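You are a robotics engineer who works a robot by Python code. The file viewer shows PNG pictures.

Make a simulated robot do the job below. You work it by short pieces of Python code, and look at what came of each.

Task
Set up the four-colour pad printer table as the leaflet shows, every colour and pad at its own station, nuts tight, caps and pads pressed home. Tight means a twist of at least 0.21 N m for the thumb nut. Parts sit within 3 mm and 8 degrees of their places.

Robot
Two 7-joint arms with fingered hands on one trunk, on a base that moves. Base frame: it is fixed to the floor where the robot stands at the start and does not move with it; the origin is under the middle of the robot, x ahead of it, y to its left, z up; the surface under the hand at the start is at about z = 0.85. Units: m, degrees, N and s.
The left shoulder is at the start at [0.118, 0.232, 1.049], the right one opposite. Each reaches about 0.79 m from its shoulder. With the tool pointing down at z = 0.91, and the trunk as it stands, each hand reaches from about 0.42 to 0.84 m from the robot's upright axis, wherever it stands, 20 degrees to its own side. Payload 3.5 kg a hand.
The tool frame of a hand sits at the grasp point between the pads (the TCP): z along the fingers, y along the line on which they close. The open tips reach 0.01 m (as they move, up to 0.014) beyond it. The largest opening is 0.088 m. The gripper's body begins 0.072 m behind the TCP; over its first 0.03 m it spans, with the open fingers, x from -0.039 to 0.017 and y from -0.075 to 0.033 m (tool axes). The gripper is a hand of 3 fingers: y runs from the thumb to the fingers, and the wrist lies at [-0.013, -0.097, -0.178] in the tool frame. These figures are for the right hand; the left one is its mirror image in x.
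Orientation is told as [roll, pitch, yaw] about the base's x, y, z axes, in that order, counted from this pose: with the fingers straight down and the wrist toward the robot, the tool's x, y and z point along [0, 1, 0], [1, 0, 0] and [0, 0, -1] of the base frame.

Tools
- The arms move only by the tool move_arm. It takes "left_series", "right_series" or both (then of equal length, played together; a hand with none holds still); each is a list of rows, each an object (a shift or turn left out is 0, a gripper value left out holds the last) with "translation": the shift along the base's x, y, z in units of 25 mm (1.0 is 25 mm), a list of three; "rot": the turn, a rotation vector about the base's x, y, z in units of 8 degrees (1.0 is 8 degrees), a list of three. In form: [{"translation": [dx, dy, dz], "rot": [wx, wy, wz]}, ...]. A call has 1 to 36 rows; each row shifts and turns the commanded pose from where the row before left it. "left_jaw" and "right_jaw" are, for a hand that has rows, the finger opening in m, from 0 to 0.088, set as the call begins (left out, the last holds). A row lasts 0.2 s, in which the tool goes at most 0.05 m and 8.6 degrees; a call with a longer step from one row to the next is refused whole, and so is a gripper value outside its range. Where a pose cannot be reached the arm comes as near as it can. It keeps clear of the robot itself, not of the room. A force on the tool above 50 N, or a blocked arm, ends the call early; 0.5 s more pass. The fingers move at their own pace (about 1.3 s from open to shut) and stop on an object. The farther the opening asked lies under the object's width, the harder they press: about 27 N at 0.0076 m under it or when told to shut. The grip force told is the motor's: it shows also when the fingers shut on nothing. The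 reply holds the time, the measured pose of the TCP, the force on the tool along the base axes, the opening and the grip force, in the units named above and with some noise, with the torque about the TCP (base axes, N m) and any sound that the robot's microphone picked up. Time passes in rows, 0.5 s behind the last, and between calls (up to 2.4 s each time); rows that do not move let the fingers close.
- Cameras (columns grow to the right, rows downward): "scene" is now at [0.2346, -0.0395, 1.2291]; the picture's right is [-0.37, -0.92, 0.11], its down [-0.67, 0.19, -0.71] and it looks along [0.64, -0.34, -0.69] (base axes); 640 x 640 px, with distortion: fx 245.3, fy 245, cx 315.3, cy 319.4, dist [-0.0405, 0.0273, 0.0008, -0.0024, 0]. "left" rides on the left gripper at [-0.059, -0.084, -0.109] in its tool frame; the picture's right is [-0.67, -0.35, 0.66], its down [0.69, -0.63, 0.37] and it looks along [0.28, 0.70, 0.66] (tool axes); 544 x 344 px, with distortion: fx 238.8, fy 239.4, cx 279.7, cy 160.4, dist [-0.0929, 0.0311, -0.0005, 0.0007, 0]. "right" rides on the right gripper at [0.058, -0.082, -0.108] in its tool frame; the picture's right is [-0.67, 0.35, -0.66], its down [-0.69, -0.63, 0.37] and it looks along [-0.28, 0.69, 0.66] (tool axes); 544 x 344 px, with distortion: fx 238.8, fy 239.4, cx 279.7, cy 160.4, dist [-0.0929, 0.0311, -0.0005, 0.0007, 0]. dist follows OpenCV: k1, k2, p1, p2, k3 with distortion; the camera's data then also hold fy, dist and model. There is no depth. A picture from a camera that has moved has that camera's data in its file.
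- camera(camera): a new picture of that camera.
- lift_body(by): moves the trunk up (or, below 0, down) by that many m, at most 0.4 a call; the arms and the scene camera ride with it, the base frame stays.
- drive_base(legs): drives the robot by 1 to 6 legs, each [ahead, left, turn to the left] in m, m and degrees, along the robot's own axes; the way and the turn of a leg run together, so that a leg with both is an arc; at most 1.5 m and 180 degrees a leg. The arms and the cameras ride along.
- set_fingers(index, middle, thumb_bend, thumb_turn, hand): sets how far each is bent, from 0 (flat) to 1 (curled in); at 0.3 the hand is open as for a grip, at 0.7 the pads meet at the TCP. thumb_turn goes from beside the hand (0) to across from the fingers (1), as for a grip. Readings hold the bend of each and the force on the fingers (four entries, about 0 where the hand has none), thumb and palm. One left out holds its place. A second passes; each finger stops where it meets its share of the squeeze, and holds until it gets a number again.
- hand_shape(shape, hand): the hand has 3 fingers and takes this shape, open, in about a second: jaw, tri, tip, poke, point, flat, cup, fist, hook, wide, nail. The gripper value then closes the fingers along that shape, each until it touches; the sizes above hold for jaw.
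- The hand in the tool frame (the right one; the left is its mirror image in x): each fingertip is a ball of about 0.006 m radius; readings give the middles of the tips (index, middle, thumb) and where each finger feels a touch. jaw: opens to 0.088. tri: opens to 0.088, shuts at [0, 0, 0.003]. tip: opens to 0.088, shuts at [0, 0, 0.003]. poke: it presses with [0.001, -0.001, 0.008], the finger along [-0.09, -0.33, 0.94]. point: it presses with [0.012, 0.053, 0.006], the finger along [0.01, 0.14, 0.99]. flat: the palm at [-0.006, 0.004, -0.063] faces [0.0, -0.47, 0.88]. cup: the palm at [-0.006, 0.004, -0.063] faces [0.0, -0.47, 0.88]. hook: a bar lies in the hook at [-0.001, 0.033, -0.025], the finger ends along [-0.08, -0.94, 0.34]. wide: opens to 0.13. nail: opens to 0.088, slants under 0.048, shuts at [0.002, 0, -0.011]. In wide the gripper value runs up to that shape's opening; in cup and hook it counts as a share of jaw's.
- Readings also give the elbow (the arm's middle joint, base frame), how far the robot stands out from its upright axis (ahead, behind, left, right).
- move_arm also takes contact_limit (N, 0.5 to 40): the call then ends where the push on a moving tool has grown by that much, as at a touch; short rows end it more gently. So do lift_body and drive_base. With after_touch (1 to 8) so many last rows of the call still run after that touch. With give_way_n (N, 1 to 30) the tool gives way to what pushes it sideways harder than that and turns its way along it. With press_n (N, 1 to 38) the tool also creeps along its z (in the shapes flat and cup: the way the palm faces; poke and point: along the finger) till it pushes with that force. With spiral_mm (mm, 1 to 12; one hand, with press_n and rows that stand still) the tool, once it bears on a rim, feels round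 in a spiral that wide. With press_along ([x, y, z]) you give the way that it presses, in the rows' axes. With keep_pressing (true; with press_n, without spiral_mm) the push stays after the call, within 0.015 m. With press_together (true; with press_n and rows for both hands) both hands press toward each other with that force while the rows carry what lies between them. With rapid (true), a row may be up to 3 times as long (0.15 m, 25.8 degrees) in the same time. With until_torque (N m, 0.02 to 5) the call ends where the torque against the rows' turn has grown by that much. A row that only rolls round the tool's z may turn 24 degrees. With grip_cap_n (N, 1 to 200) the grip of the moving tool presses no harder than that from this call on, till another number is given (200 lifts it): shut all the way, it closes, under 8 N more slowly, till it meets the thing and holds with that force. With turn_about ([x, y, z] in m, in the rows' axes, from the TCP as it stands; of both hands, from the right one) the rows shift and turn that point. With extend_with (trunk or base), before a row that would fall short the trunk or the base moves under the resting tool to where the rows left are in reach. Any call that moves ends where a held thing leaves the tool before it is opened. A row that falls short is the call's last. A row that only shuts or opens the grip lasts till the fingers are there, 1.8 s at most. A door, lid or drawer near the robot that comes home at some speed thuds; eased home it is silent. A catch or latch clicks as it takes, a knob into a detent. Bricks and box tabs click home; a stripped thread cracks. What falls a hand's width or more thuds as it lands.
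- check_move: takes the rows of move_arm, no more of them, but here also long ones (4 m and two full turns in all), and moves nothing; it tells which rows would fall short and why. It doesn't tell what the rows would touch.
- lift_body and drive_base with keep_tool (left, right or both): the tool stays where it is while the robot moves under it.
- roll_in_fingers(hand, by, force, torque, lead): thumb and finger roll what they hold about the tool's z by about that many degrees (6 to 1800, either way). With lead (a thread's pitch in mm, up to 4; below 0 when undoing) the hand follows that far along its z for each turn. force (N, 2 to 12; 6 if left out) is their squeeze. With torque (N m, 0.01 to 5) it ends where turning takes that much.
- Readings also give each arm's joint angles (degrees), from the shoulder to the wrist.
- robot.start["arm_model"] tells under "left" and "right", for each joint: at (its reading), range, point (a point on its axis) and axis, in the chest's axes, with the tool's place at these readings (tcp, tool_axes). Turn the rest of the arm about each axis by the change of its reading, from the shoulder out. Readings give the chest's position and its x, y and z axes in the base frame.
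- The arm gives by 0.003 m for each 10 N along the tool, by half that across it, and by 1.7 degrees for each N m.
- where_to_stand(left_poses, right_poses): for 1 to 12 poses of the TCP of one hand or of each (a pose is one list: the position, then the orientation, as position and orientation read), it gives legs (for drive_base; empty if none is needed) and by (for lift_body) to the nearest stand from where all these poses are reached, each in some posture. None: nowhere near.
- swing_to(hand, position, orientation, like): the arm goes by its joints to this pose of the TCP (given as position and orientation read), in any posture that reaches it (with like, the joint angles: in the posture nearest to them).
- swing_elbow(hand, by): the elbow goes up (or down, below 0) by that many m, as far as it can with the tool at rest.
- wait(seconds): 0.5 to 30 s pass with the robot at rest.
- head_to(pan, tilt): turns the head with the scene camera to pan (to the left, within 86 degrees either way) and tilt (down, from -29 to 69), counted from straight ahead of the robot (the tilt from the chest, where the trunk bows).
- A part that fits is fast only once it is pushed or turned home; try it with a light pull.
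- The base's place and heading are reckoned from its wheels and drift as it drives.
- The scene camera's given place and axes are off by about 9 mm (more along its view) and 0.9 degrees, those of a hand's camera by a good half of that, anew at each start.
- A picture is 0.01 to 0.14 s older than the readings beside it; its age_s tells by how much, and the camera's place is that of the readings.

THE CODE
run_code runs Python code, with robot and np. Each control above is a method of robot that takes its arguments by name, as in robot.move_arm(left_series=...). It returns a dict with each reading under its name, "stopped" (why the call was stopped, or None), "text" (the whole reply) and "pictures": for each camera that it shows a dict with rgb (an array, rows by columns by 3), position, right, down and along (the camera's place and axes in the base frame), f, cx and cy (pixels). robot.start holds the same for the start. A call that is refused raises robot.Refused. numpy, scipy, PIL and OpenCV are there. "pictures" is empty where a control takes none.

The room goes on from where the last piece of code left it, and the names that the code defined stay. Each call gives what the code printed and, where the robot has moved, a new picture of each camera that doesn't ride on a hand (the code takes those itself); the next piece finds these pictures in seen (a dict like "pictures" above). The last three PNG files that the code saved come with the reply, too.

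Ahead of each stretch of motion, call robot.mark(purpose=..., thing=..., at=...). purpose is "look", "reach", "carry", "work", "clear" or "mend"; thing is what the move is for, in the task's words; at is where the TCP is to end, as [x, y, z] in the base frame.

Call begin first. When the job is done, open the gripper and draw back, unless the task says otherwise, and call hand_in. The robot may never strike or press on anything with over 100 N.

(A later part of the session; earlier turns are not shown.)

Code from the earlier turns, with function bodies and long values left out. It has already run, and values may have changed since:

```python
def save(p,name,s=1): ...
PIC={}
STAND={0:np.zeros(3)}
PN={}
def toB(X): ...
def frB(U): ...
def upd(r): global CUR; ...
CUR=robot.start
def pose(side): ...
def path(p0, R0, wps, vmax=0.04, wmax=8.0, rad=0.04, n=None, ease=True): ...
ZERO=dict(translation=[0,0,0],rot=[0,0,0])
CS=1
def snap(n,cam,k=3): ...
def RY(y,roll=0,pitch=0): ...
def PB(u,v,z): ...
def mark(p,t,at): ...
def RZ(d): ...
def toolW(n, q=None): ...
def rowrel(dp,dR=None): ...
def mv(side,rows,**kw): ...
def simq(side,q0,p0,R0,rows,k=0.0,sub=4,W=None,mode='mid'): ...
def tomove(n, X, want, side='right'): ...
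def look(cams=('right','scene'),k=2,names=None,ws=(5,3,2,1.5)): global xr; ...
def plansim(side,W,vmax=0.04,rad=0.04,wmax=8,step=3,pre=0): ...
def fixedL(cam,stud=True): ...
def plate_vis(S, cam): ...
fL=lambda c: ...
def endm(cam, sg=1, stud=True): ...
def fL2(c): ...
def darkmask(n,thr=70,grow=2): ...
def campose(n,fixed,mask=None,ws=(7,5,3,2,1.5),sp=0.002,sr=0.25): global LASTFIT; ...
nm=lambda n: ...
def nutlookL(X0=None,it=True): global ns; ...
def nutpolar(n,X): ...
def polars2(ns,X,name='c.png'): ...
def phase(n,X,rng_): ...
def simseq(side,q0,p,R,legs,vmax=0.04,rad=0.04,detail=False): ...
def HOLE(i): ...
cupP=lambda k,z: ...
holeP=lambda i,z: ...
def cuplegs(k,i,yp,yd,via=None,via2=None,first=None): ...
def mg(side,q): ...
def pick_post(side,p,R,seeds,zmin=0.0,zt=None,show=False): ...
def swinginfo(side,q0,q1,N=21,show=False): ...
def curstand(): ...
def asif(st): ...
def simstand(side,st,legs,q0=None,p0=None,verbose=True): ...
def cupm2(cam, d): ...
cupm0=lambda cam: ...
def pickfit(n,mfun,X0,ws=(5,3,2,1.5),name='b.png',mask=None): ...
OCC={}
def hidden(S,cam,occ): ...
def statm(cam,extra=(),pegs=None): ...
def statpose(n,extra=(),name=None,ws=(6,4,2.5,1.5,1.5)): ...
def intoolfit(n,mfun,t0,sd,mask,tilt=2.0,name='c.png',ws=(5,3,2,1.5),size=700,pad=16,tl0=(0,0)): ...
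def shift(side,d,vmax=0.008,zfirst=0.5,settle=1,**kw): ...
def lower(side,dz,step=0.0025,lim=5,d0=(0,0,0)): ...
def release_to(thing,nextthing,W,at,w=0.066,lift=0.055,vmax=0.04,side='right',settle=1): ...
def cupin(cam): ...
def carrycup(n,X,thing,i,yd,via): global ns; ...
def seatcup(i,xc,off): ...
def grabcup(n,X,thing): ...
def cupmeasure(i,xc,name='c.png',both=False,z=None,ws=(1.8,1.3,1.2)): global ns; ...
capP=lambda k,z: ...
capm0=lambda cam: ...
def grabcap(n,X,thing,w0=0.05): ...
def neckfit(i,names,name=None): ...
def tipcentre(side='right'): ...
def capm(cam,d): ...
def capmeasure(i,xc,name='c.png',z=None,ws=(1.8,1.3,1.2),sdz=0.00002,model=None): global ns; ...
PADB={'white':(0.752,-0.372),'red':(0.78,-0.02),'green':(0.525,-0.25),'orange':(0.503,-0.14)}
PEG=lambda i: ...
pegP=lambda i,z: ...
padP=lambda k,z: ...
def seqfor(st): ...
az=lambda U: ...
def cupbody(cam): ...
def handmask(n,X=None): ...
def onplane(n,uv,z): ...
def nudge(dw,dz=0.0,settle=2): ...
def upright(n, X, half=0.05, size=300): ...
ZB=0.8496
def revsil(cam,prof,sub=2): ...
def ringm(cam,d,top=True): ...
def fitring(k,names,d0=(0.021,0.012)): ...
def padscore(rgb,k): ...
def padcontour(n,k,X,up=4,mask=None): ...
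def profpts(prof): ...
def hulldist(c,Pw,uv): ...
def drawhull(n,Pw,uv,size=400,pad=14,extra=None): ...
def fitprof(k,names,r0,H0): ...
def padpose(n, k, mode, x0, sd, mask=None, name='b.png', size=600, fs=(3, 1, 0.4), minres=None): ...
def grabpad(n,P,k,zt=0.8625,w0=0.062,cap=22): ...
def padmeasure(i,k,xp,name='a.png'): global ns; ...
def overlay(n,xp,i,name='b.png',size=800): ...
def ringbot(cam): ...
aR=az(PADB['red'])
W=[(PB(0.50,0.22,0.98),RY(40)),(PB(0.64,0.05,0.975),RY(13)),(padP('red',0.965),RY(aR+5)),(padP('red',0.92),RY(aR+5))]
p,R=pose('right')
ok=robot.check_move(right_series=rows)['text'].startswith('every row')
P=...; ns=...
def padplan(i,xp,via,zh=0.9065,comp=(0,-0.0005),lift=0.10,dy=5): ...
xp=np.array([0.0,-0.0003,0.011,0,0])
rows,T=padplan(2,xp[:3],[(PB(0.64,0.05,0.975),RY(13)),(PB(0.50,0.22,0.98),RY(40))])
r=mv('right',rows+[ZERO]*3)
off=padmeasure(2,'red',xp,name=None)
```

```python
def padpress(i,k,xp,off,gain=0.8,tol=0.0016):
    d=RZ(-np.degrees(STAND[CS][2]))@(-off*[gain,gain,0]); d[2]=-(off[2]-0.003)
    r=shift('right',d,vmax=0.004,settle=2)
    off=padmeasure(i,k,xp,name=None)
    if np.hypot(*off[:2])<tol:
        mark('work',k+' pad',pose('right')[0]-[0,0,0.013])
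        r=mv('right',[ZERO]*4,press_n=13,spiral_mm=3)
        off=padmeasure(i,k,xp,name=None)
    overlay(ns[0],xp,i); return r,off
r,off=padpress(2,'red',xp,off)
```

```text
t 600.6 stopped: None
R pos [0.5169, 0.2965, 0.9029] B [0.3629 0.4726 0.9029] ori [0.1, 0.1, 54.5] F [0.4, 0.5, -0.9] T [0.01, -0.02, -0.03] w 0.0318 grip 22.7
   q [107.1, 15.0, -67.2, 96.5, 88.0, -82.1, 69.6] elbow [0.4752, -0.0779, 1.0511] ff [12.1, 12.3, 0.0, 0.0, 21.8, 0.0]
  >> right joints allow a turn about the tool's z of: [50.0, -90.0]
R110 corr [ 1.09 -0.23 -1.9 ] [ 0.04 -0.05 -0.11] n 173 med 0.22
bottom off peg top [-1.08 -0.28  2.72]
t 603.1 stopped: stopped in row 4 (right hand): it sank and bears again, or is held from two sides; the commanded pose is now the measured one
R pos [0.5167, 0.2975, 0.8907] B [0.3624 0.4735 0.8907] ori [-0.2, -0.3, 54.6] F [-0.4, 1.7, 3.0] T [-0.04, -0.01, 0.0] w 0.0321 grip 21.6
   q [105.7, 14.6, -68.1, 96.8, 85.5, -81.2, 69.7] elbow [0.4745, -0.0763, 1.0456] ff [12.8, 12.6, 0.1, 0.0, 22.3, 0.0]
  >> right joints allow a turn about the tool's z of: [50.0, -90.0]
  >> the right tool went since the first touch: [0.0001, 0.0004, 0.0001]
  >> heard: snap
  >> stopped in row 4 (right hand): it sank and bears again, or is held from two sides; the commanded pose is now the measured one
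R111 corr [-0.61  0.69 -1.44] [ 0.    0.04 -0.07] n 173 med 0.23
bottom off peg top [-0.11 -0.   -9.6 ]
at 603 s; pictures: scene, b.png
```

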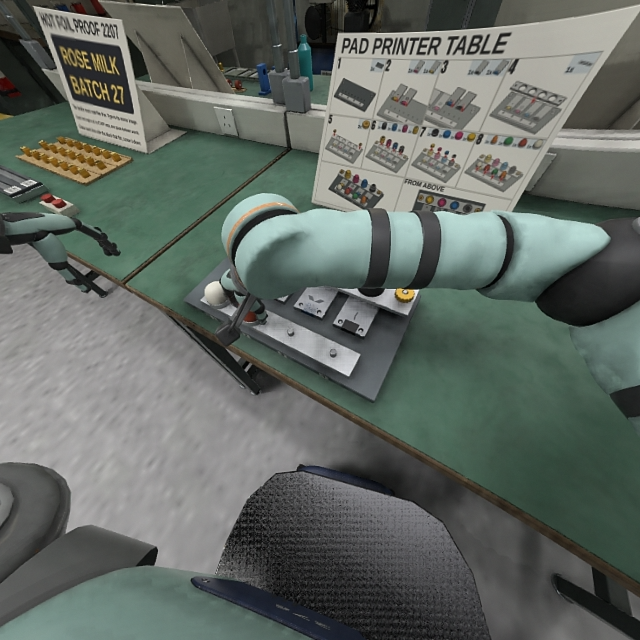

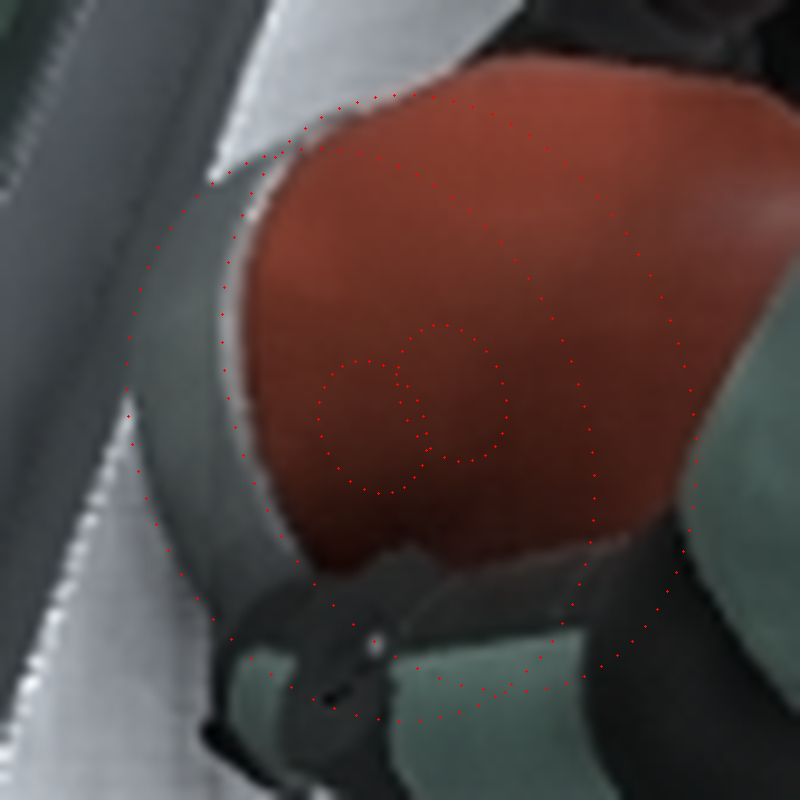

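```python
OCC['pad2']=(PEG(2)[:2],0.023,0.877,0.925)
aG=az(PADB['green']); print(aG)
p,R=pose('right')
for dy in (5,15):
    W=[(PB(0.52,0.19,0.98),RY(38)),(PB(0.58,-0.05,0.98),RY(2)),(padP('green',0.965),RY(aG+dy)),(padP('green',0.905),RY(aG+dy))]
    rows=plansim('right',[(p+[0,0,0.07],None)]+W+[(padP('green',0.8625),None)])
```

```text
-33.94551964214568
25 every row is in reach
   [108.  15. -67.  97.  88. -82.  70.] elb [0.471 0.115 1.052] tcp [0.362 0.474 0.907]
   [112.  28. -64. 107.  98. -89.  79.] elb [0.491 0.06  1.098] tcp [0.396 0.413 0.965]
   [109.  48. -63. 121. 101. -92.  90.] elb [ 0.501 -0.047  1.112] tcp [0.454 0.309 0.972]
   [105.  69. -61. 128. 105. -93.  90.] elb [ 0.475 -0.152  1.118] tcp [0.511 0.204 0.978]
   [100.  90. -59. 133. 107. -91.  91.] elb [ 0.409 -0.242  1.126] tcp [0.546 0.09  0.98 ]
   [ 94. 109. -61. 131. 107. -85.  87.] elb [ 0.326 -0.293  1.14 ] tcp [ 0.574 -0.027  0.98 ]
   [ 91. 128. -67. 132. 105. -78.  85.] elb [ 0.23  -0.311  1.159] tcp [ 0.555 -0.144  0.973]
   [ 89. 142. -78. 130.  99. -71.  85.] elb [ 0.161 -0.305  1.167] tcp [ 0.521 -0.251  0.95 ]
   [ 87. 137. -94. 133.  75. -59.  96.] elb [ 0.187 -0.311  1.159] tcp [ 0.521 -0.252  0.863]
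   [ 87. 137. -94. 133.  75. -59.  96.] elb [ 0.187 -0.311  1.159] tcp [ 0.521 -0.252  0.863]
25 every row is in reach
   [108.  15. -67.  97.  88. -82.  70.] elb [0.471 0.115 1.052] tcp [0.362 0.474 0.907]
   [112.  28. -64. 107.  98. -89.  79.] elb [0.491 0.06  1.098] tcp [0.396 0.413 0.965]
   [109.  48. -63. 121. 101. -92.  90.] elb [ 0.501 -0.047  1.112] tcp [0.454 0.309 0.972]
   [105.  69. -61. 128. 105. -93.  90.] elb [ 0.475 -0.152  1.118] tcp [0.511 0.204 0.978]
   [100.  90. -59. 133. 107. -91.  91.] elb [ 0.409 -0.242  1.126] tcp [0.546 0.09  0.98 ]
   [ 94. 109. -61. 131. 107. -85.  87.] elb [ 0.326 -0.293  1.14 ] tcp [ 0.574 -0.027  0.98 ]
   [ 91. 129. -68. 131. 105. -75.  78.] elb [ 0.225 -0.312  1.159] tcp [ 0.555 -0.144  0.973]
   [ 91. 144. -81. 128. 101. -64.  68.] elb [ 0.15  -0.306  1.161] tcp [ 0.521 -0.251  0.95 ]
   [ 91. 139. -98. 131.  76. -51.  79.] elb [ 0.173 -0.313  1.152] tcp [ 0.521 -0.252  0.863]
   [ 91. 139. -98. 131.  76. -51.  79.] elb [ 0.173 -0.313  1.152] tcp [ 0.521 -0.252  0.863]
at 603 s; pictures: scene
```

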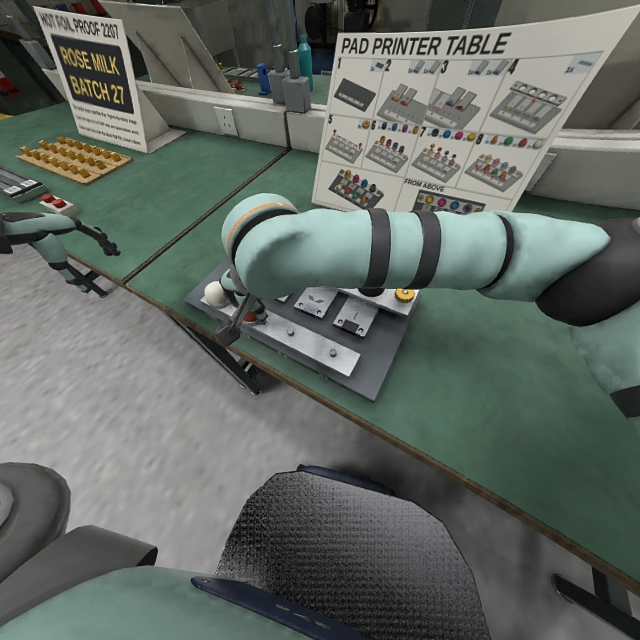

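```python
W=[(PB(0.52,0.19,0.98),RY(38)),(PB(0.59,-0.06,0.975),RY(0)),(padP('green',0.945),RY(aG+3)),(padP('green',0.905),RY(aG+3))]
r=release_to('red pad','green pad',W,padP('green',0.863),w=0.057,lift=0.07,settle=2)
ns=look(('right',),2); save(PIC[ns[0]]['p'],'a.png',2)
x,P,Q=padpose(ns[0],'green','world',np.r_[frB((*PADB['green'],ZB)),0,0],[.006,.006,1e-5,1e-3,1e-3])
```

```text
24 every row is in reach
   [107.  15. -67.  97.  88. -82.  70.] elb [0.472 0.115 1.052] tcp [0.364 0.473 0.906]
   [ 86. 140. -85. 132.  87. -65.  93.] elb [ 0.174 -0.306  1.168] tcp [ 0.521 -0.253  0.905]
t 610.1 stopped: None
R pos [0.3823, -0.432, 0.9037] B [ 0.5191 -0.2515  0.9037] ori [0.0, -0.1, -54.0] F [-0.6, -0.1, 0.9] T [0.01, 0.03, -0.05] w 0.057 grip 0.1
   q [83.6, 139.7, -83.4, 132.6, 86.1, -63.8, 93.7] elbow [0.0411, -0.353, 1.1728] ff [0.1, 0.0, 0.0, 0.0, 0.0, 0.0]
  >> right joints allow a turn about the tool's z of: [60.0, -120.0]
 pad green n 130 med 0.14 B [ 0.5195 -0.245   0.8496] in tool [-1.55  1.22 53.83] tilt x [-0.  0.] world tilt [0. 0.]
at 610 s; pictures: scene, a.png, b.png
```

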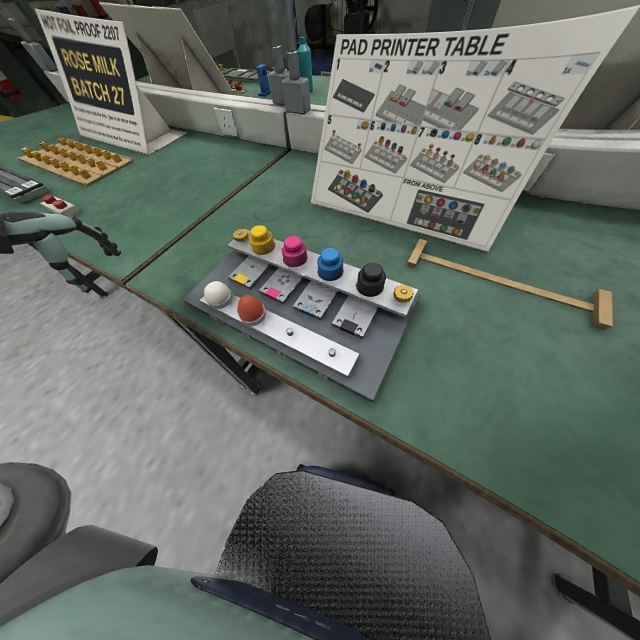

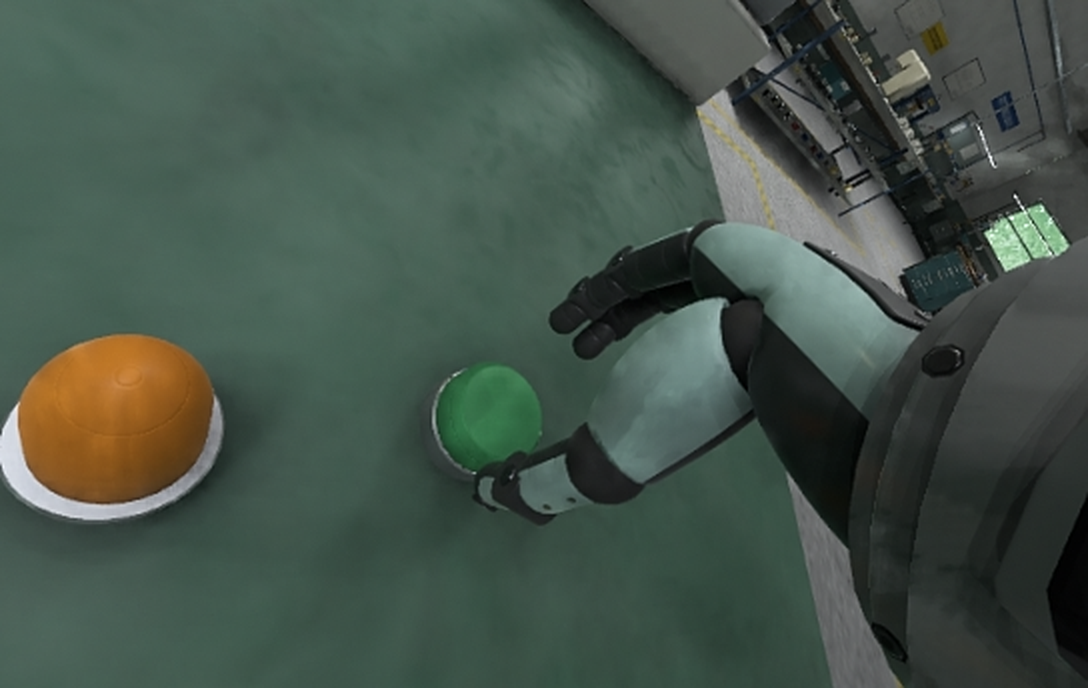

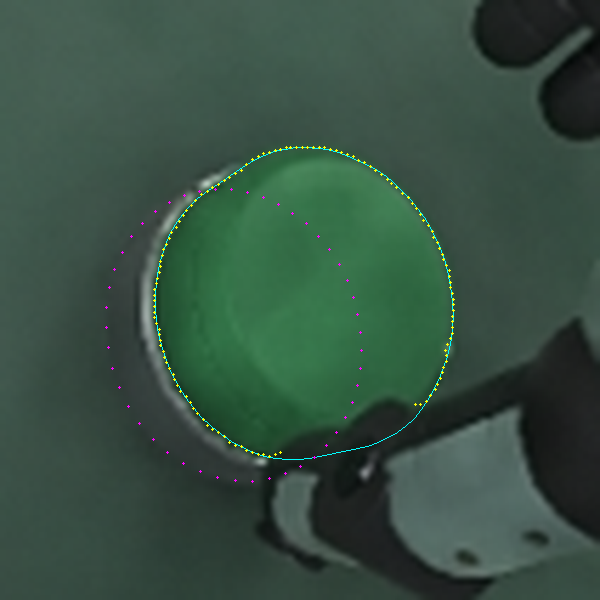

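```python
xo,Po,Qo=padpose(ns[0],'orange','world',np.r_[frB((*PADB['orange'],ZB)),0,0],[.006,.006,1e-5,1e-3,1e-3],name='c.png'); PADB['orange']=tuple(toB(Po)[:2])
r,xp=grabpad(ns[0],P,'green',w0=0.061)
via=[(PB(0.59,-0.10,0.975),RY(-5)),(PB(0.52,0.19,0.98),RY(38))]
rows,T=padplan(3,np.r_[0,-0.0003,0.011],via,lift=0.085,comp=(0.0005,-0.002))
```

```text
pad orange n 264 med 0.34 B [ 0.4986 -0.1369  0.8496] in tool [ 80.79 -71.9   53.94] tilt x [0. 0.] world tilt [ 0. -0.]
[0.3837, -0.4347, 0.8624] [-0.5, 0.2, -0.6] None
 pad green n 115 med 0.25 B [ 0.5199 -0.2457  0.8496] in tool [-2.32 -0.34 12.25] tilt x [-0.  0.] world tilt [-0.13 -0.03]
[-0.0015 -0.0008  0.0001]
t 612.4 stopped: None
R pos [0.3821, -0.4353, 0.863] B [ 0.5202 -0.2547  0.863 ] ori [0.0, -0.1, -54.0] F [1.2, -0.3, 0.8] T [0.02, 0.04, 0.01] w 0.0326 grip 22.1
   q [82.7, 136.5, -90.9, 132.9, 74.6, -58.9, 99.7] elbow [0.0526, -0.3583, 1.1696] ff [10.2, 10.5, 0.1, 0.0, 21.6, 0.0]
  >> right joints allow a turn about the tool's z of: [50.0, -30.0]
[[0.0084, 0.0252, 0.0029], [-0.0083, 0.0246, 0.003], [0.0003, -0.0236, 0.0034]] [[0.0063, 0.0226, 0.0027], [-0.007, 0.0211, 0.0034], [0.0001, -0.0211, 0.0034]] (array([0.0009, 0.0014]), np.float64(0.024980522571617064))
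 pad green n 110 med 0.31 B [ 0.5199 -0.2447  0.8496] in tool [ 0.34 -0.   11.54] tilt x [-0. -0.] world tilt [-0.14  0.07]
23 every row is in reach
   [ 83. 138. -88. 133.  79. -61.  97.] elb [ 0.183 -0.309  1.168] tcp [ 0.52  -0.255  0.879]
   [ 86. 136. -71. 130. 101. -73.  87.] elb [ 0.195 -0.31   1.169] tcp [ 0.544 -0.207  0.957]
   [ 88. 118. -61. 128. 105. -81.  84.] elb [ 0.285 -0.307  1.148] tcp [ 0.585 -0.098  0.974]
   [ 93. 102. -56. 133. 107. -89.  89.] elb [ 0.36 -0.28  1.13] tcp [0.562 0.019 0.977]
   [100.  80. -57. 131. 107. -94.  92.] elb [ 0.443 -0.209  1.115] tcp [0.535 0.135 0.979]
   [105.  61. -59. 128. 105. -95.  91.] elb [ 0.49  -0.117  1.108] tcp [0.481 0.239 0.976]
   [109.  41. -61. 121. 102. -93.  87.] elb [ 0.503 -0.013  1.1  ] tcp [0.41  0.335 0.969]
   [106.  27. -64. 114.  92. -89.  80.] elb [0.494 0.055 1.059] tcp [0.364 0.397 0.922]
   [104.  26. -66. 115.  89. -88.  80.] elb [0.495 0.055 1.048] tcp [0.364 0.397 0.906]
every row is in reach
right fingertips at the last pose, as now bent (base frame): [[0.497, 0.251, 0
at 612 s; pictures: scene, c.png, a.png, b.png
```

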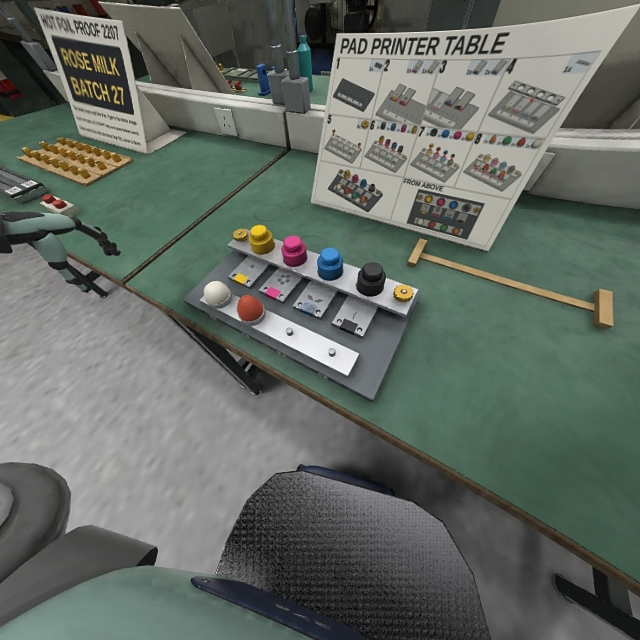

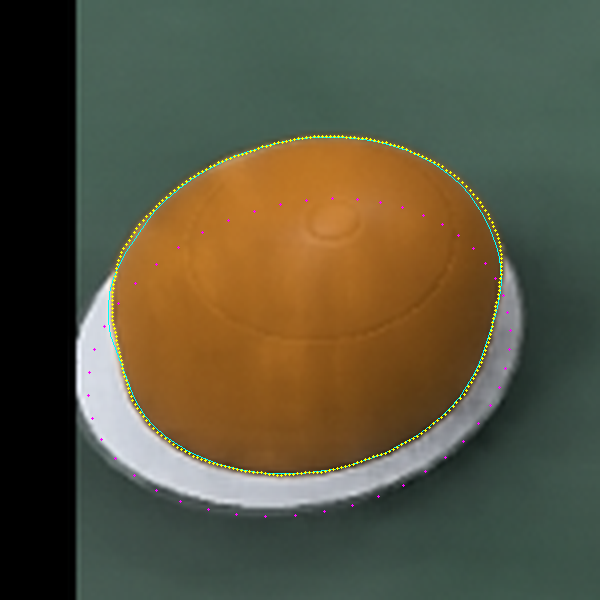

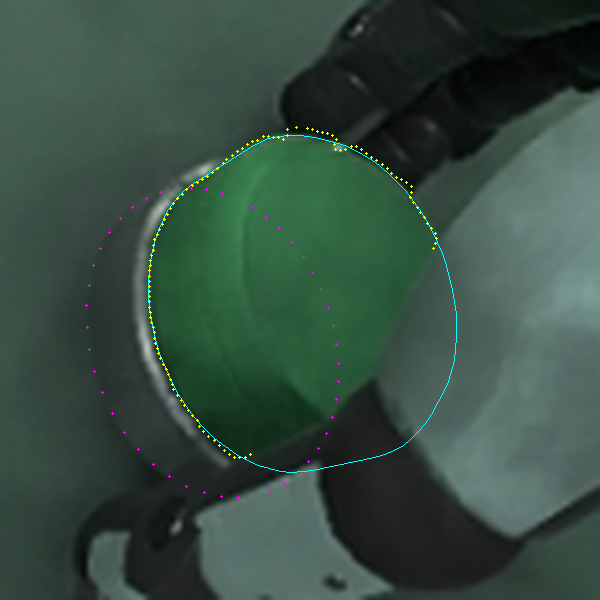

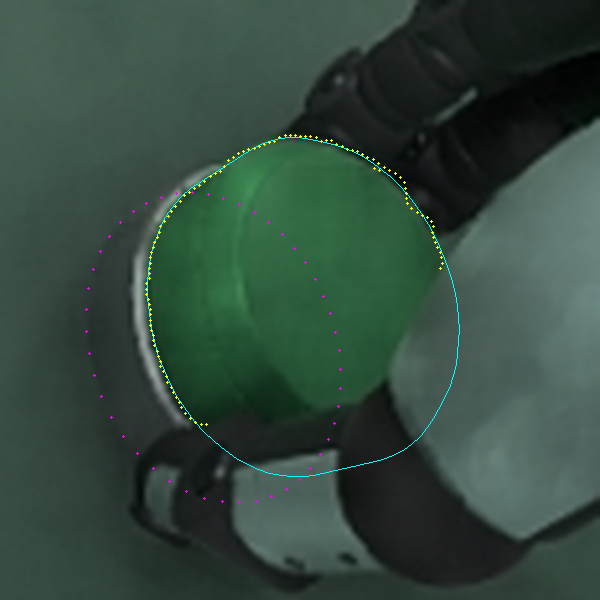

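```python
xp=np.array([0.0004,0.0004,0.0112,0,0])
rows,T=padplan(3,xp[:3],via,lift=0.085,comp=(0.0008,-0.0022),zh=0.906)
mark('carry','green pad',np.r_[T[:2],0.89])
r=mv('right',rows+[ZERO]*3)
off=padmeasure(3,'green',xp,name=None); overlay(ns[0],xp,3); print(r['right_fingertips'],r['right_touch'],tipcentre())
```

```text
23 every row is in reach
   [ 83. 138. -88. 133.  79. -61.  97.] elb [ 0.183 -0.309  1.168] tcp [ 0.52  -0.255  0.879]
   [ 86. 136. -71. 130. 101. -73.  87.] elb [ 0.194 -0.31   1.169] tcp [ 0.544 -0.207  0.957]
   [ 88. 118. -61. 128. 105. -81.  84.] elb [ 0.285 -0.307  1.148] tcp [ 0.585 -0.098  0.974]
   [ 93. 102. -56. 133. 107. -89.  89.] elb [ 0.36 -0.28  1.13] tcp [0.562 0.018 0.977]
   [100.  80. -57. 131. 107. -94.  92.] elb [ 0.442 -0.209  1.115] tcp [0.535 0.134 0.979]
   [105.  61. -59. 128. 105. -95.  91.] elb [ 0.49  -0.117  1.108] tcp [0.481 0.239 0.976]
   [109.  41. -61. 121. 102. -93.  87.] elb [ 0.503 -0.013  1.1  ] tcp [0.41  0.334 0.969]
   [105.  27. -64. 114.  92. -89.  80.] elb [0.495 0.054 1.059] tcp [0.364 0.396 0.922]
   [103.  26. -66. 115.  89. -88.  80.] elb [0.495 0.054 1.047] tcp [0.364 0.396 0.906]
every row is in reach
right fingertips at the last pose, as now bent (base frame): [[0.498, 0.25, 0.
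t 618.2 stopped: None
R pos [0.4881, 0.2266, 0.9065] B [0.3633 0.397  0.9065] ori [0.3, 0.1, 51.5] F [0.2, 0.2, -0.6] T [-0.02, 0.02, -0.02] w 0.032 grip 22.2
   q [104.6, 27.2, -66.9, 115.2, 89.1, -86.7, 80.6] elbow [0.4721, -0.1444, 1.0571] ff [12.6, 12.1, 0.1, 0.0, 22.1, 0.0]
  >> right joints allow a turn about the tool's z of: [70.0, -110.0]
R113 corr [0.7  1.28 0.35] [-0.04  0.17 -0.13] n 189 med 0.14
bottom off peg top [ 0.59 -0.62  6.2 ]
[[0.0068, 0.0245, 0.0032], [-0.0075, 0.0228, 0.0026], [0.002, -0.0253, 0.003]] [[0.0068, 0.0223, 0.0028], [-0.006, 0.0211, 0.0028], [0.0016, -0.0217, 0.0028]] (array([ 0.0025, -0.0002]), np.float64(0.02508909921215693))
at 618 s; pictures: scene, b.png
```

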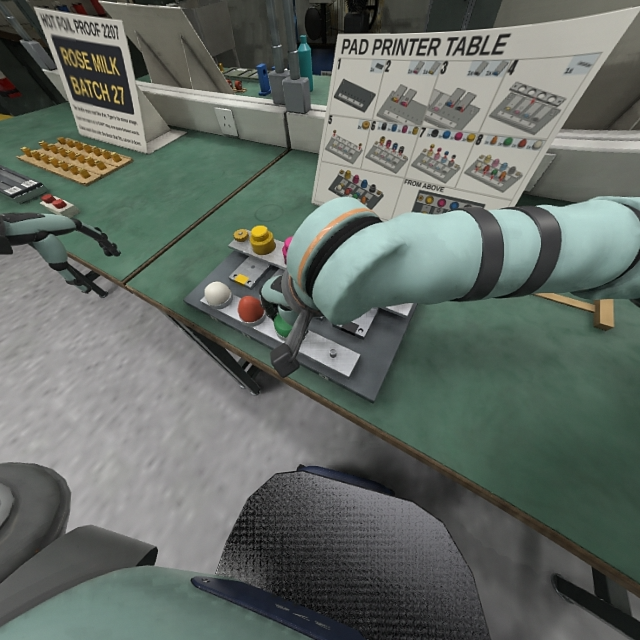

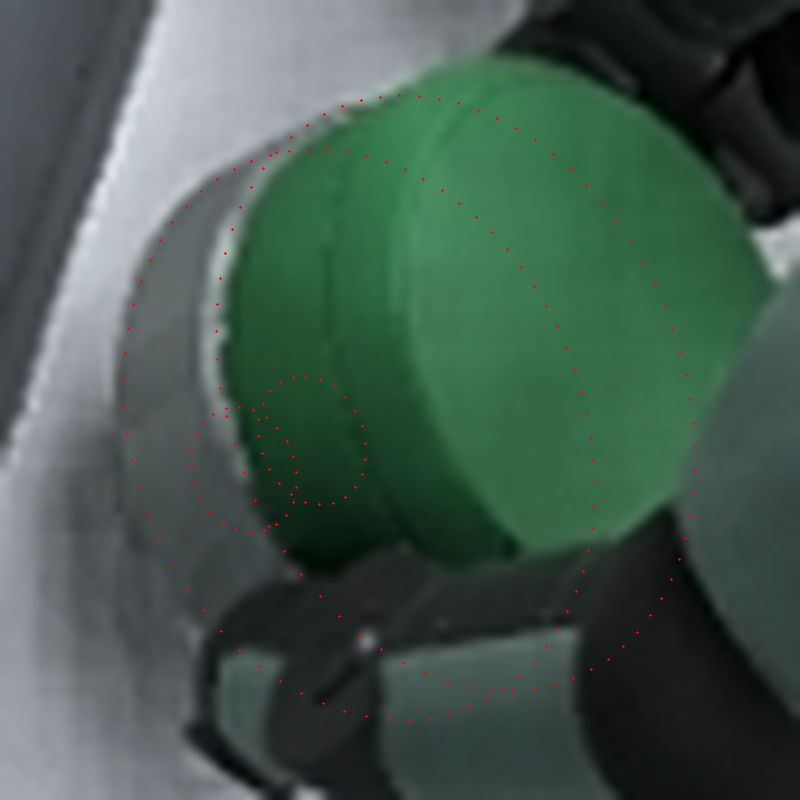

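```python
xp=np.array([0.0013,-0.0001,0.0112,0,0])
mark('work','green pad',pose('right')[0]-[0,0,0.016])
r=mv('right',[ZERO]*4,press_n=13,spiral_mm=3)
off=padmeasure(3,'green',xp,name=None); overlay(ns[0],xp,3)
```

```text
t 624.5 stopped: stopped in row 4 (right hand): it sank and bears again, or is held from two sides; the commanded pose is now the measured one
R pos [0.4889, 0.2265, 0.8906] B [0.364  0.3972 0.8906] ori [-0.2, -0.7, 51.5] F [-0.4, 0.2, 1.6] T [-0.03, 0.06, -0.03] w 0.0326 grip 22.2
   q [102.9, 26.8, -68.4, 116.0, 85.1, -85.9, 81.3] elbow [0.4758, -0.144, 1.0453] ff [12.2, 12.8, 0.0, 0.1, 22.3, 0.1]
  >> right joints allow a turn about the tool's z of: [70.0, -120.0]
  >> the right tool went since the first touch: [-0.0005, 0.0018, -0.0084]
  >> heard: snap
  >> stopped in row 4 (right hand): it sank and bears again, or is held from two sides; the commanded pose is now the measured one
R114 corr [ 1.11  1.2  -1.2 ] [-0.03  0.08 -0.15] n 184 med 0.20
bottom off peg top [-0.74  0.65 -9.12]
at 624 s; pictures: scene, b.png
```

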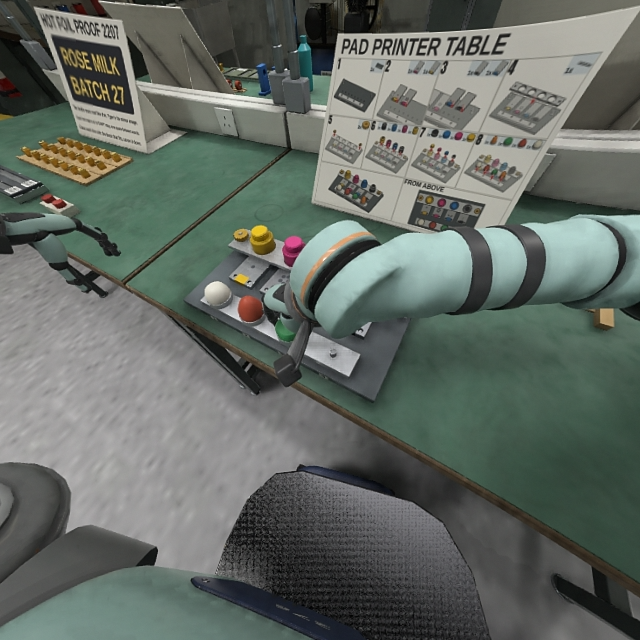

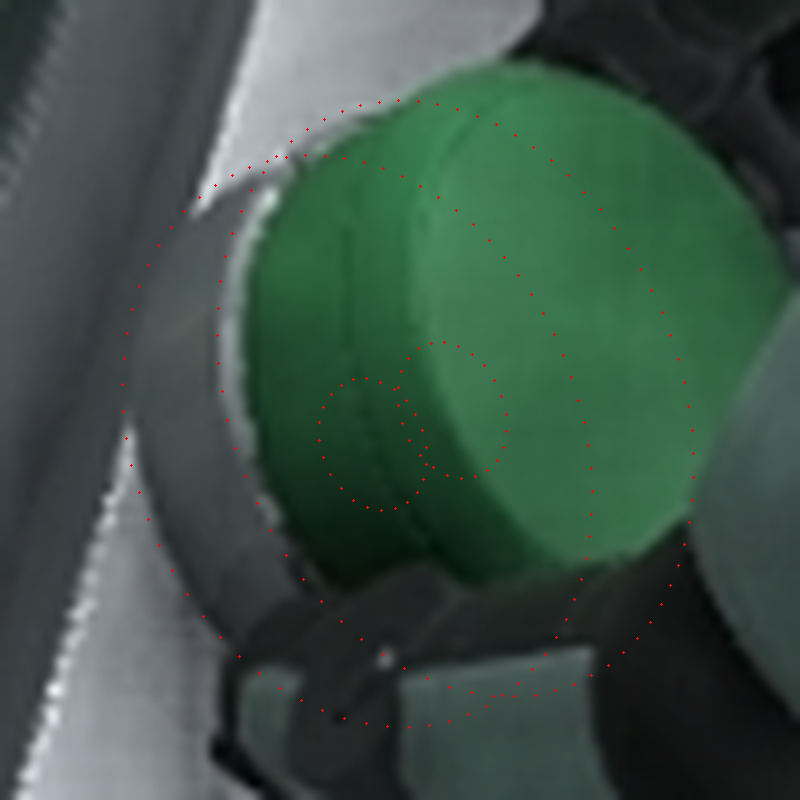

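```python
OCC['pad3']=(PEG(3)[:2],0.023,0.877,0.905)
aO=az(PADB['orange']); print(aO,PADB['orange'])
p,R=pose('right'); a4=az(toB(PEG(4)))
for dy in (35,45,55):
    W=[(PB(0.50,0.17,0.975),RY(40)),(PB(0.53,-0.02,0.97),RY(max(15,aO+dy))),(padP('orange',0.955),RY(aO+dy)),(padP('orange',0.93),RY(aO+dy))]
    rows=plansim('right',[(p+[0,0,0.07],None)]+W+[(padP('orange',0.8625),None)])
```

```text
-20.10889373784496 (np.float64(0.49857597792500924), np.float64(-0.13686872304898345))
20 every row is in reach
   [105.  27. -67. 116.  88. -86.  81.] elb [0.496 0.054 1.056] tcp [0.364 0.397 0.907]
   [110.  41. -63. 123. 100. -91.  87.] elb [ 0.502 -0.009  1.105] tcp [0.399 0.338 0.964]
   [106.  62. -60. 132. 104. -92.  91.] elb [ 0.487 -0.122  1.114] tcp [0.46  0.235 0.97 ]
   [ 99.  85. -57. 137. 107. -90.  88.] elb [ 0.428 -0.224  1.121] tcp [0.509 0.127 0.974]
   [ 92. 110. -56. 140. 108. -79.  80.] elb [ 0.319 -0.296  1.143] tcp [0.527 0.009 0.971]
   [ 91. 137. -70. 139. 111. -59.  51.] elb [ 0.186 -0.311  1.162] tcp [ 0.51  -0.108  0.96 ]
   [ 90. 139. -92. 141.  89. -41.  45.] elb [ 0.173 -0.312  1.156] tcp [ 0.5   -0.145  0.878]
   [ 90. 138. -95. 141.  83. -39.  49.] elb [ 0.18  -0.314  1.154] tcp [ 0.5   -0.145  0.862]
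20 every row is in reach
   [105.  27. -67. 116.  88. -86.  81.] elb [0.496 0.054 1.056] tcp [0.364 0.397 0.907]
   [110.  41. -63. 123. 100. -91.  87.] elb [ 0.502 -0.009  1.105] tcp [0.399 0.338 0.964]
   [106.  62. -60. 132. 104. -92.  91.] elb [ 0.487 -0.122  1.114] tcp [0.46  0.235 0.97 ]
   [ 98.  85. -56. 136. 107. -88.  85.] elb [ 0.427 -0.226  1.119] tcp [0.509 0.127 0.974]
   [ 89. 113. -55. 138. 110. -71.  66.] elb [ 0.309 -0.299  1.145] tcp [0.527 0.009 0.971]
   [ 90. 138. -71. 137. 119. -54.  32.] elb [ 0.183 -0.31   1.165] tcp [ 0.51  -0.108  0.96 ]
   [ 89. 139. -92. 138. 102. -36.  22.] elb [ 0.174 -0.311  1.159] tcp [ 0.5   -0.145  0.878]
   [ 88. 138. -94. 138.  97. -33.  24.] elb [ 0.181 -0.312  1.158] tcp [ 0.5   -0.145  0.862]
20 every row is in reach
   [105.  27. -67. 116.  88. -86.  81.] elb [0.496 0.054 1.056] tcp [0.364 0.397 0.907]
   [110.  41. -63. 123. 100. -91.  87.] elb [ 0.502 -0.009  1.105] tcp [0.399 0.338 0.964]
   [106.  62. -60. 132. 104. -92.  91.] elb [ 0.487 -0.122  1.114] tcp [0.46  0.235 0.97 ]
   [ 98.  85. -55. 136. 108. -87.  82.] elb [ 0.426 -0.228  1.118] tcp [0.509 0.127 0.974]
   [ 86. 114. -54. 136. 113. -65.  52.] elb [ 0.302 -0.301  1.147] tcp [0.527 0.009 0.971]
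   [ 89. 137. -72. 133. 129. -52.  13.] elb [ 0.186 -0.309  1.166] tcp [ 0.51  -0.108  0.96 ]
   [ 89. 139. -92. 134. 118. -36.  -2.] elb [ 0.178 -0.312  1.158] tcp [ 0.5   -0.145  0.878]
   [ 88. 137. -95. 134. 114. -32.  -2.] elb [ 0.185 -0.313  1.158] tcp [ 0.5   -0.145  0.862]
at 624 s; pictures: scene
```

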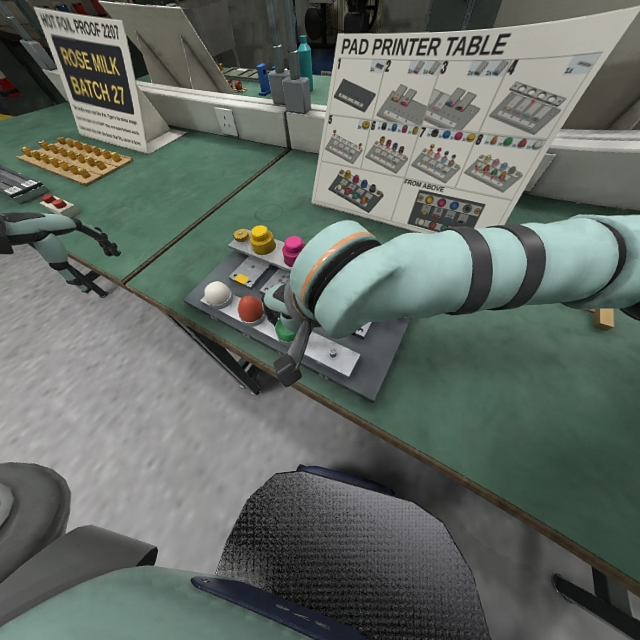

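```python
W=[(PB(0.51,0.17,0.975),RY(40)),(PB(0.535,-0.02,0.965),RY(aO+48)),(padP('orange',0.95),RY(aO+48)),(padP('orange',0.93),RY(aO+48))]
rows=path(p,R,[(p+[0,0,0.06],None)]+W+[(padP('orange',0.8625),None)],vmax=0.04,rad=0.03)
o=simq('right',CUR['right_joint angles'],p,R,rows); Qs=np.array([q for q,e,t in o]); print(Qs.min(0).round(),Qs.max(0).round()); print([j['range'] for j in robot.start['arm_model']['right']['joints']] if 'joints' in robot.start['arm_model']['right'] else robot.start['arm_model']['right'].keys())
if Qs[:,1].max()<145 and Qs[:,3].max()<142:
    r=release_to('green pad','orange pad',W,padP('orange',0.863),w=0.057,lift=0.06,settle=2)
    ns=look(('right',),2); save(PIC[ns[0]]['p'],'a.png',2)
    x,P,Q=padpose(ns[0],'orange','world',np.r_[frB((*PADB['orange'],ZB)),0,0],[.006,.006,1e-5,1e-3,1e-3])
```

```text
[ 85.  27. -93. 115.  88. -92.  13.] [109. 143. -53. 137. 125. -31.  90.]
dict_keys(['at', 'range', 'point', 'axis', 'slides', 'tcp', 'tool_axes'])
19 every row is in reach
   [105.  27. -67. 116.  88. -87.  82.] elb [0.496 0.054 1.056] tcp [0.363 0.397 0.906]
   [ 90. 143. -82. 135. 121. -47.  13.] elb [ 0.158 -0.307  1.162] tcp [ 0.499 -0.145  0.93 ]
t 631.0 stopped: None
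R pos [0.4056, -0.3251, 0.9288] B [ 0.4995 -0.1439  0.9288] ori [0.2, 0.2, 4.8] F [-0.4, 1.1, 0.9] T [-0.04, 0.01, 0.01] w 0.0568 grip 0.0
   q [87.6, 142.0, -80.3, 134.8, 121.7, -44.8, 12.1] elbow [0.027, -0.3496, 1.1704] ff [0.0, 0.0, 0.0, 0.0, 0.0, 0.1]
  >> right joints allow a turn about the tool's z of: [40.0, -60.0]
 pad orange n 149 med 0.14 B [ 0.4988 -0.1368  0.8496] in tool [-1.36  0.51 77.47] tilt x [-0. -0.] world tilt [-0.  0.]
at 631 s; pictures: scene, a.png, b.png
```

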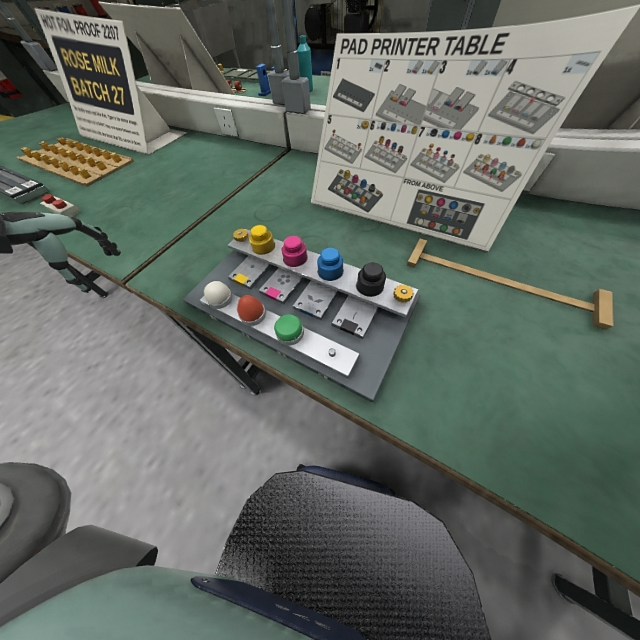

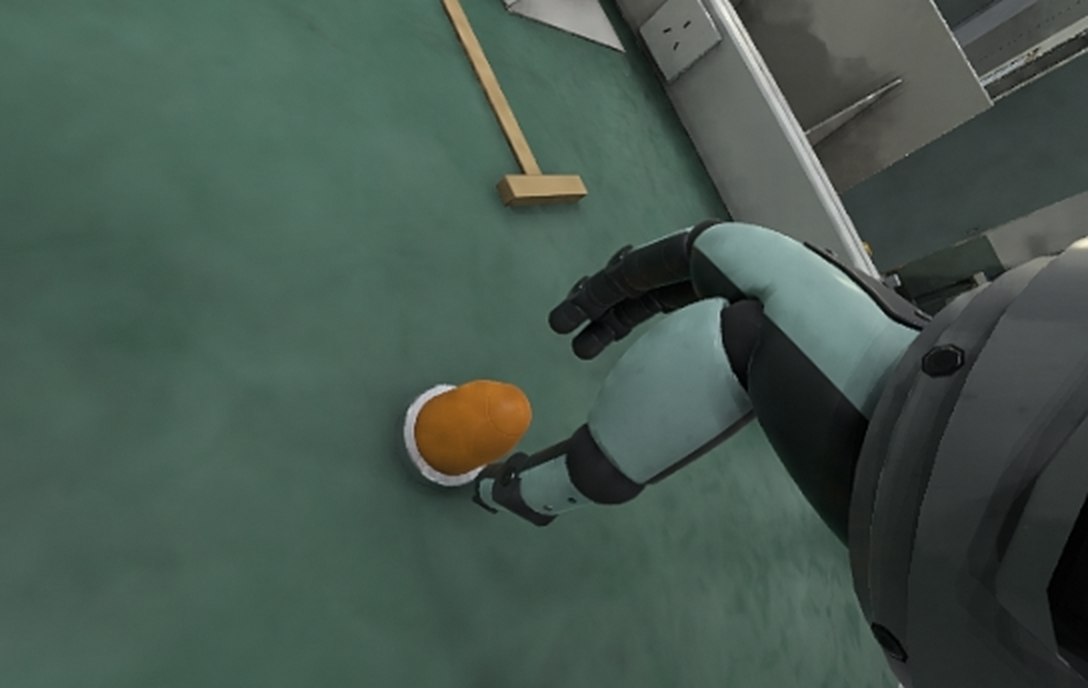

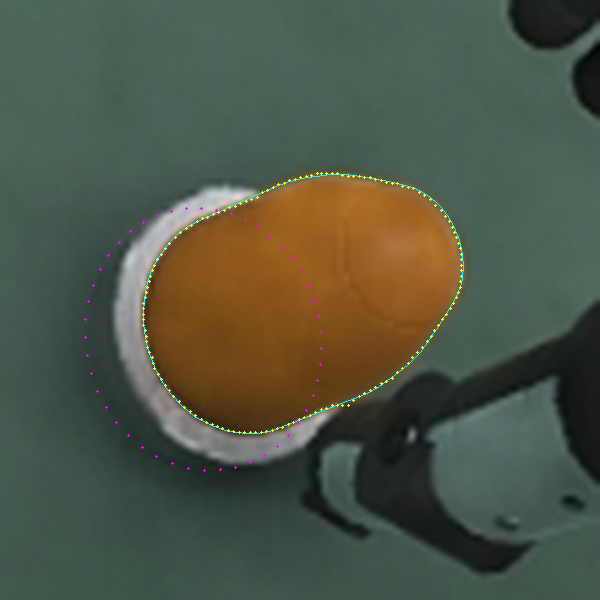

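```python
n=ns[0]; zt=0.8745
d=tomove(n,P,[0,0,0.024]); p,R=pose('right'); d[2]=zt-p[2]; mark('reach','orange pad',p+d)
r=upd(robot.move_arm(right_series=path(p,R,[(p+d*[1,1,0.25],None),(p+d,None)],vmax=0.018,rad=0.01)+[ZERO],right_jaw=0.054)); print(r['right_position'],r['right_contact_force'],r['stopped'],r['right_finger forces'])
snap('Z','right',2); PN.pop('Z',None); p,R=toolW('Z'); x,P,Q=padpose('Z','orange','tool',[0,0,p[2]-ZB,0,0],[.003,.003,1e-5,1e-3,1e-3],name='a.png')
d=tomove('Z',P,[0,0,x[2]])*0.7; d[2]=np.clip(zt-r['right_position'][2],-0.001,0.001)*0.7; print(d)
if np.hypot(d[0],d[1])<0.003:
    r=mv('right',[rowrel(d)]+[ZERO]*6,right_jaw=0.014,grip_cap_n=22); print(r['right_fingertips'],r['right_touch'],tipcentre())
    snap('Z2','right',2); PN.pop('Z2',None); p,R=toolW('Z2'); xp,P,Q=padpose('Z2','orange','tool',[0,0,p[2]-ZB,0,0],[.002,.002,1e-5,1e-3,1e-3],name='b.png')
```

```text
[0.4062, -0.3277, 0.8731] [-0.3, 0.1, -0.2] None [0.0, 0.0, 0.1, 0.1, 0.1, 0.0]
 pad orange n 132 med 0.31 B [ 0.5005 -0.1371  0.8496] in tool [-0.55  0.4  23.99] tilt x [ 0. -0.] world tilt [ 0.16 -0.08]
[ 0.0003 -0.0004  0.0007]
t 634.7 stopped: None
R pos [0.4076, -0.3285, 0.8739] B [ 0.5026 -0.1463  0.8739] ori [0.2, 0.2, 4.8] F [0.6, -0.1, 0.8] T [0.03, -0.02, 0.02] w 0.0239 grip 22.2
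   q [84.3, 138.2, -88.9, 135.9, 107.1, -33.0, 13.8] elbow [0.0473, -0.3544, 1.1651] ff [11.2, 11.3, 0.1, 0.0, 21.5, 0.1]
  >> right joints allow a turn about the tool's z of: [0.0, -80.0]
[[0.0068, 0.0194, 0.0031], [-0.0067, 0.0192, 0.0037], [-0.0005, -0.0199, 0.0018]] [[0.0057, 0.0155, 0.0032], [-0.0056, 0.0155, 0.004], [0.0002, -0.0174, 0.0025]] (array([0.0003, 0.0003]), np.float64(0.020190612929881505))
 pad orange n 101 med 0.59 B [ 0.4995 -0.1391  0.8496] in tool [-0.08  0.17 23.7 ] tilt x [ 0. -0.] world tilt [ 0.17 -0.17]
at 635 s; pictures: scene, a.png, b.png
```

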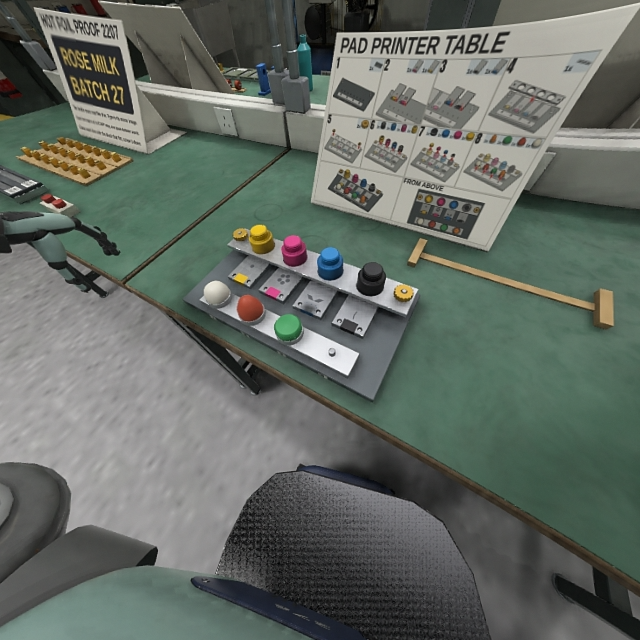

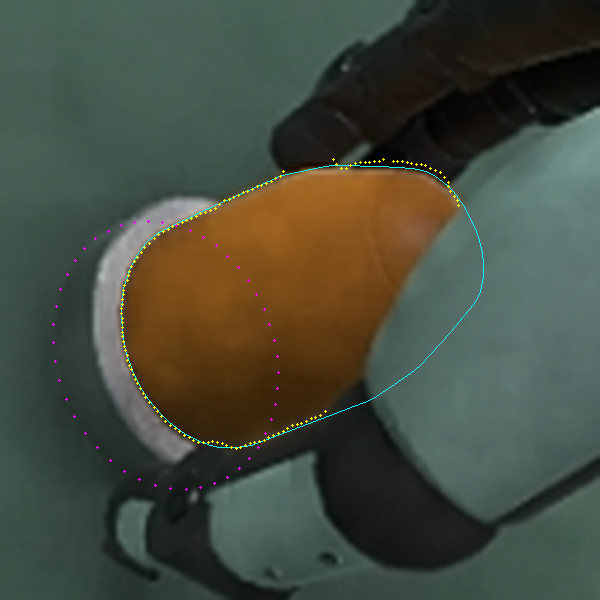

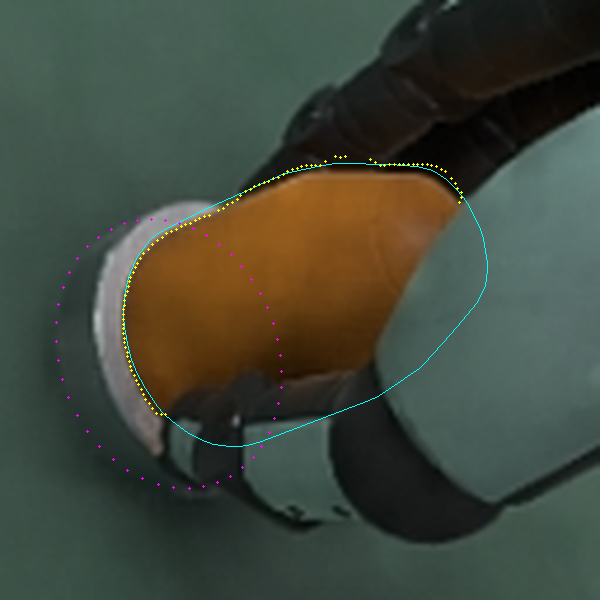

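```python
xp=np.array([0.0001,-0.0005,0.023,0,0])
via=[(PB(0.535,-0.02,0.965),RY(aO+48)),(PB(0.50,0.17,0.975),RY(42))]
rows,T=padplan(4,xp[:3],via,lift=0.05,comp=(0.0005,-0.002),zh=0.9185)
p,R=pose('right'); o=simq('right',CUR['right_joint angles'],p,R,rows+[rowrel([0,0,-0.017])]); Qs=np.array([q for q,e,t in o]); print(Qs.min(0).round(),Qs.max(0).round()); print(robot.start['arm_model']['right']['range'])
```

```text
17 every row is in reach
   [ 85. 139. -86. 136. 112. -37.  13.] elb [ 0.176 -0.311  1.165] tcp [ 0.503 -0.146  0.89 ]
   [ 83. 129. -63. 136. 113. -53.  40.] elb [ 0.228 -0.311  1.167] tcp [ 0.525 -0.07   0.95 ]
   [ 86. 103. -49. 137. 109. -77.  70.] elb [ 0.351 -0.287  1.127] tcp [0.524 0.046 0.969]
   [ 98.  76. -54. 134. 108. -92.  86.] elb [ 0.455 -0.195  1.105] tcp [0.498 0.162 0.974]
   [106.  56. -58. 133. 105. -94.  90.] elb [ 0.496 -0.095  1.104] tcp [0.422 0.255 0.969]
   [105.  39. -62. 130.  97. -92.  89.] elb [ 0.505 -0.009  1.078] tcp [0.363 0.321 0.934]
   [103.  39. -64. 130.  93. -92.  89.] elb [ 0.506 -0.009  1.065] tcp [0.363 0.321 0.918]
every row is in reach
right fingertips at the last pose, as now bent (base frame): [[0.465, 0.176, 0
[ 83.  38. -86. 129.  90. -94.  13.] [109. 140. -49. 137. 119. -37.  90.]
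[[-66.0, 170.0], [-23.0, 147.0], [-147.0, 147.0], [2.0, 144.0], [-164.0, 164.0], [-164.0, 164.0], [-172.0, 172.0]]
at 635 s; pictures: scene
```

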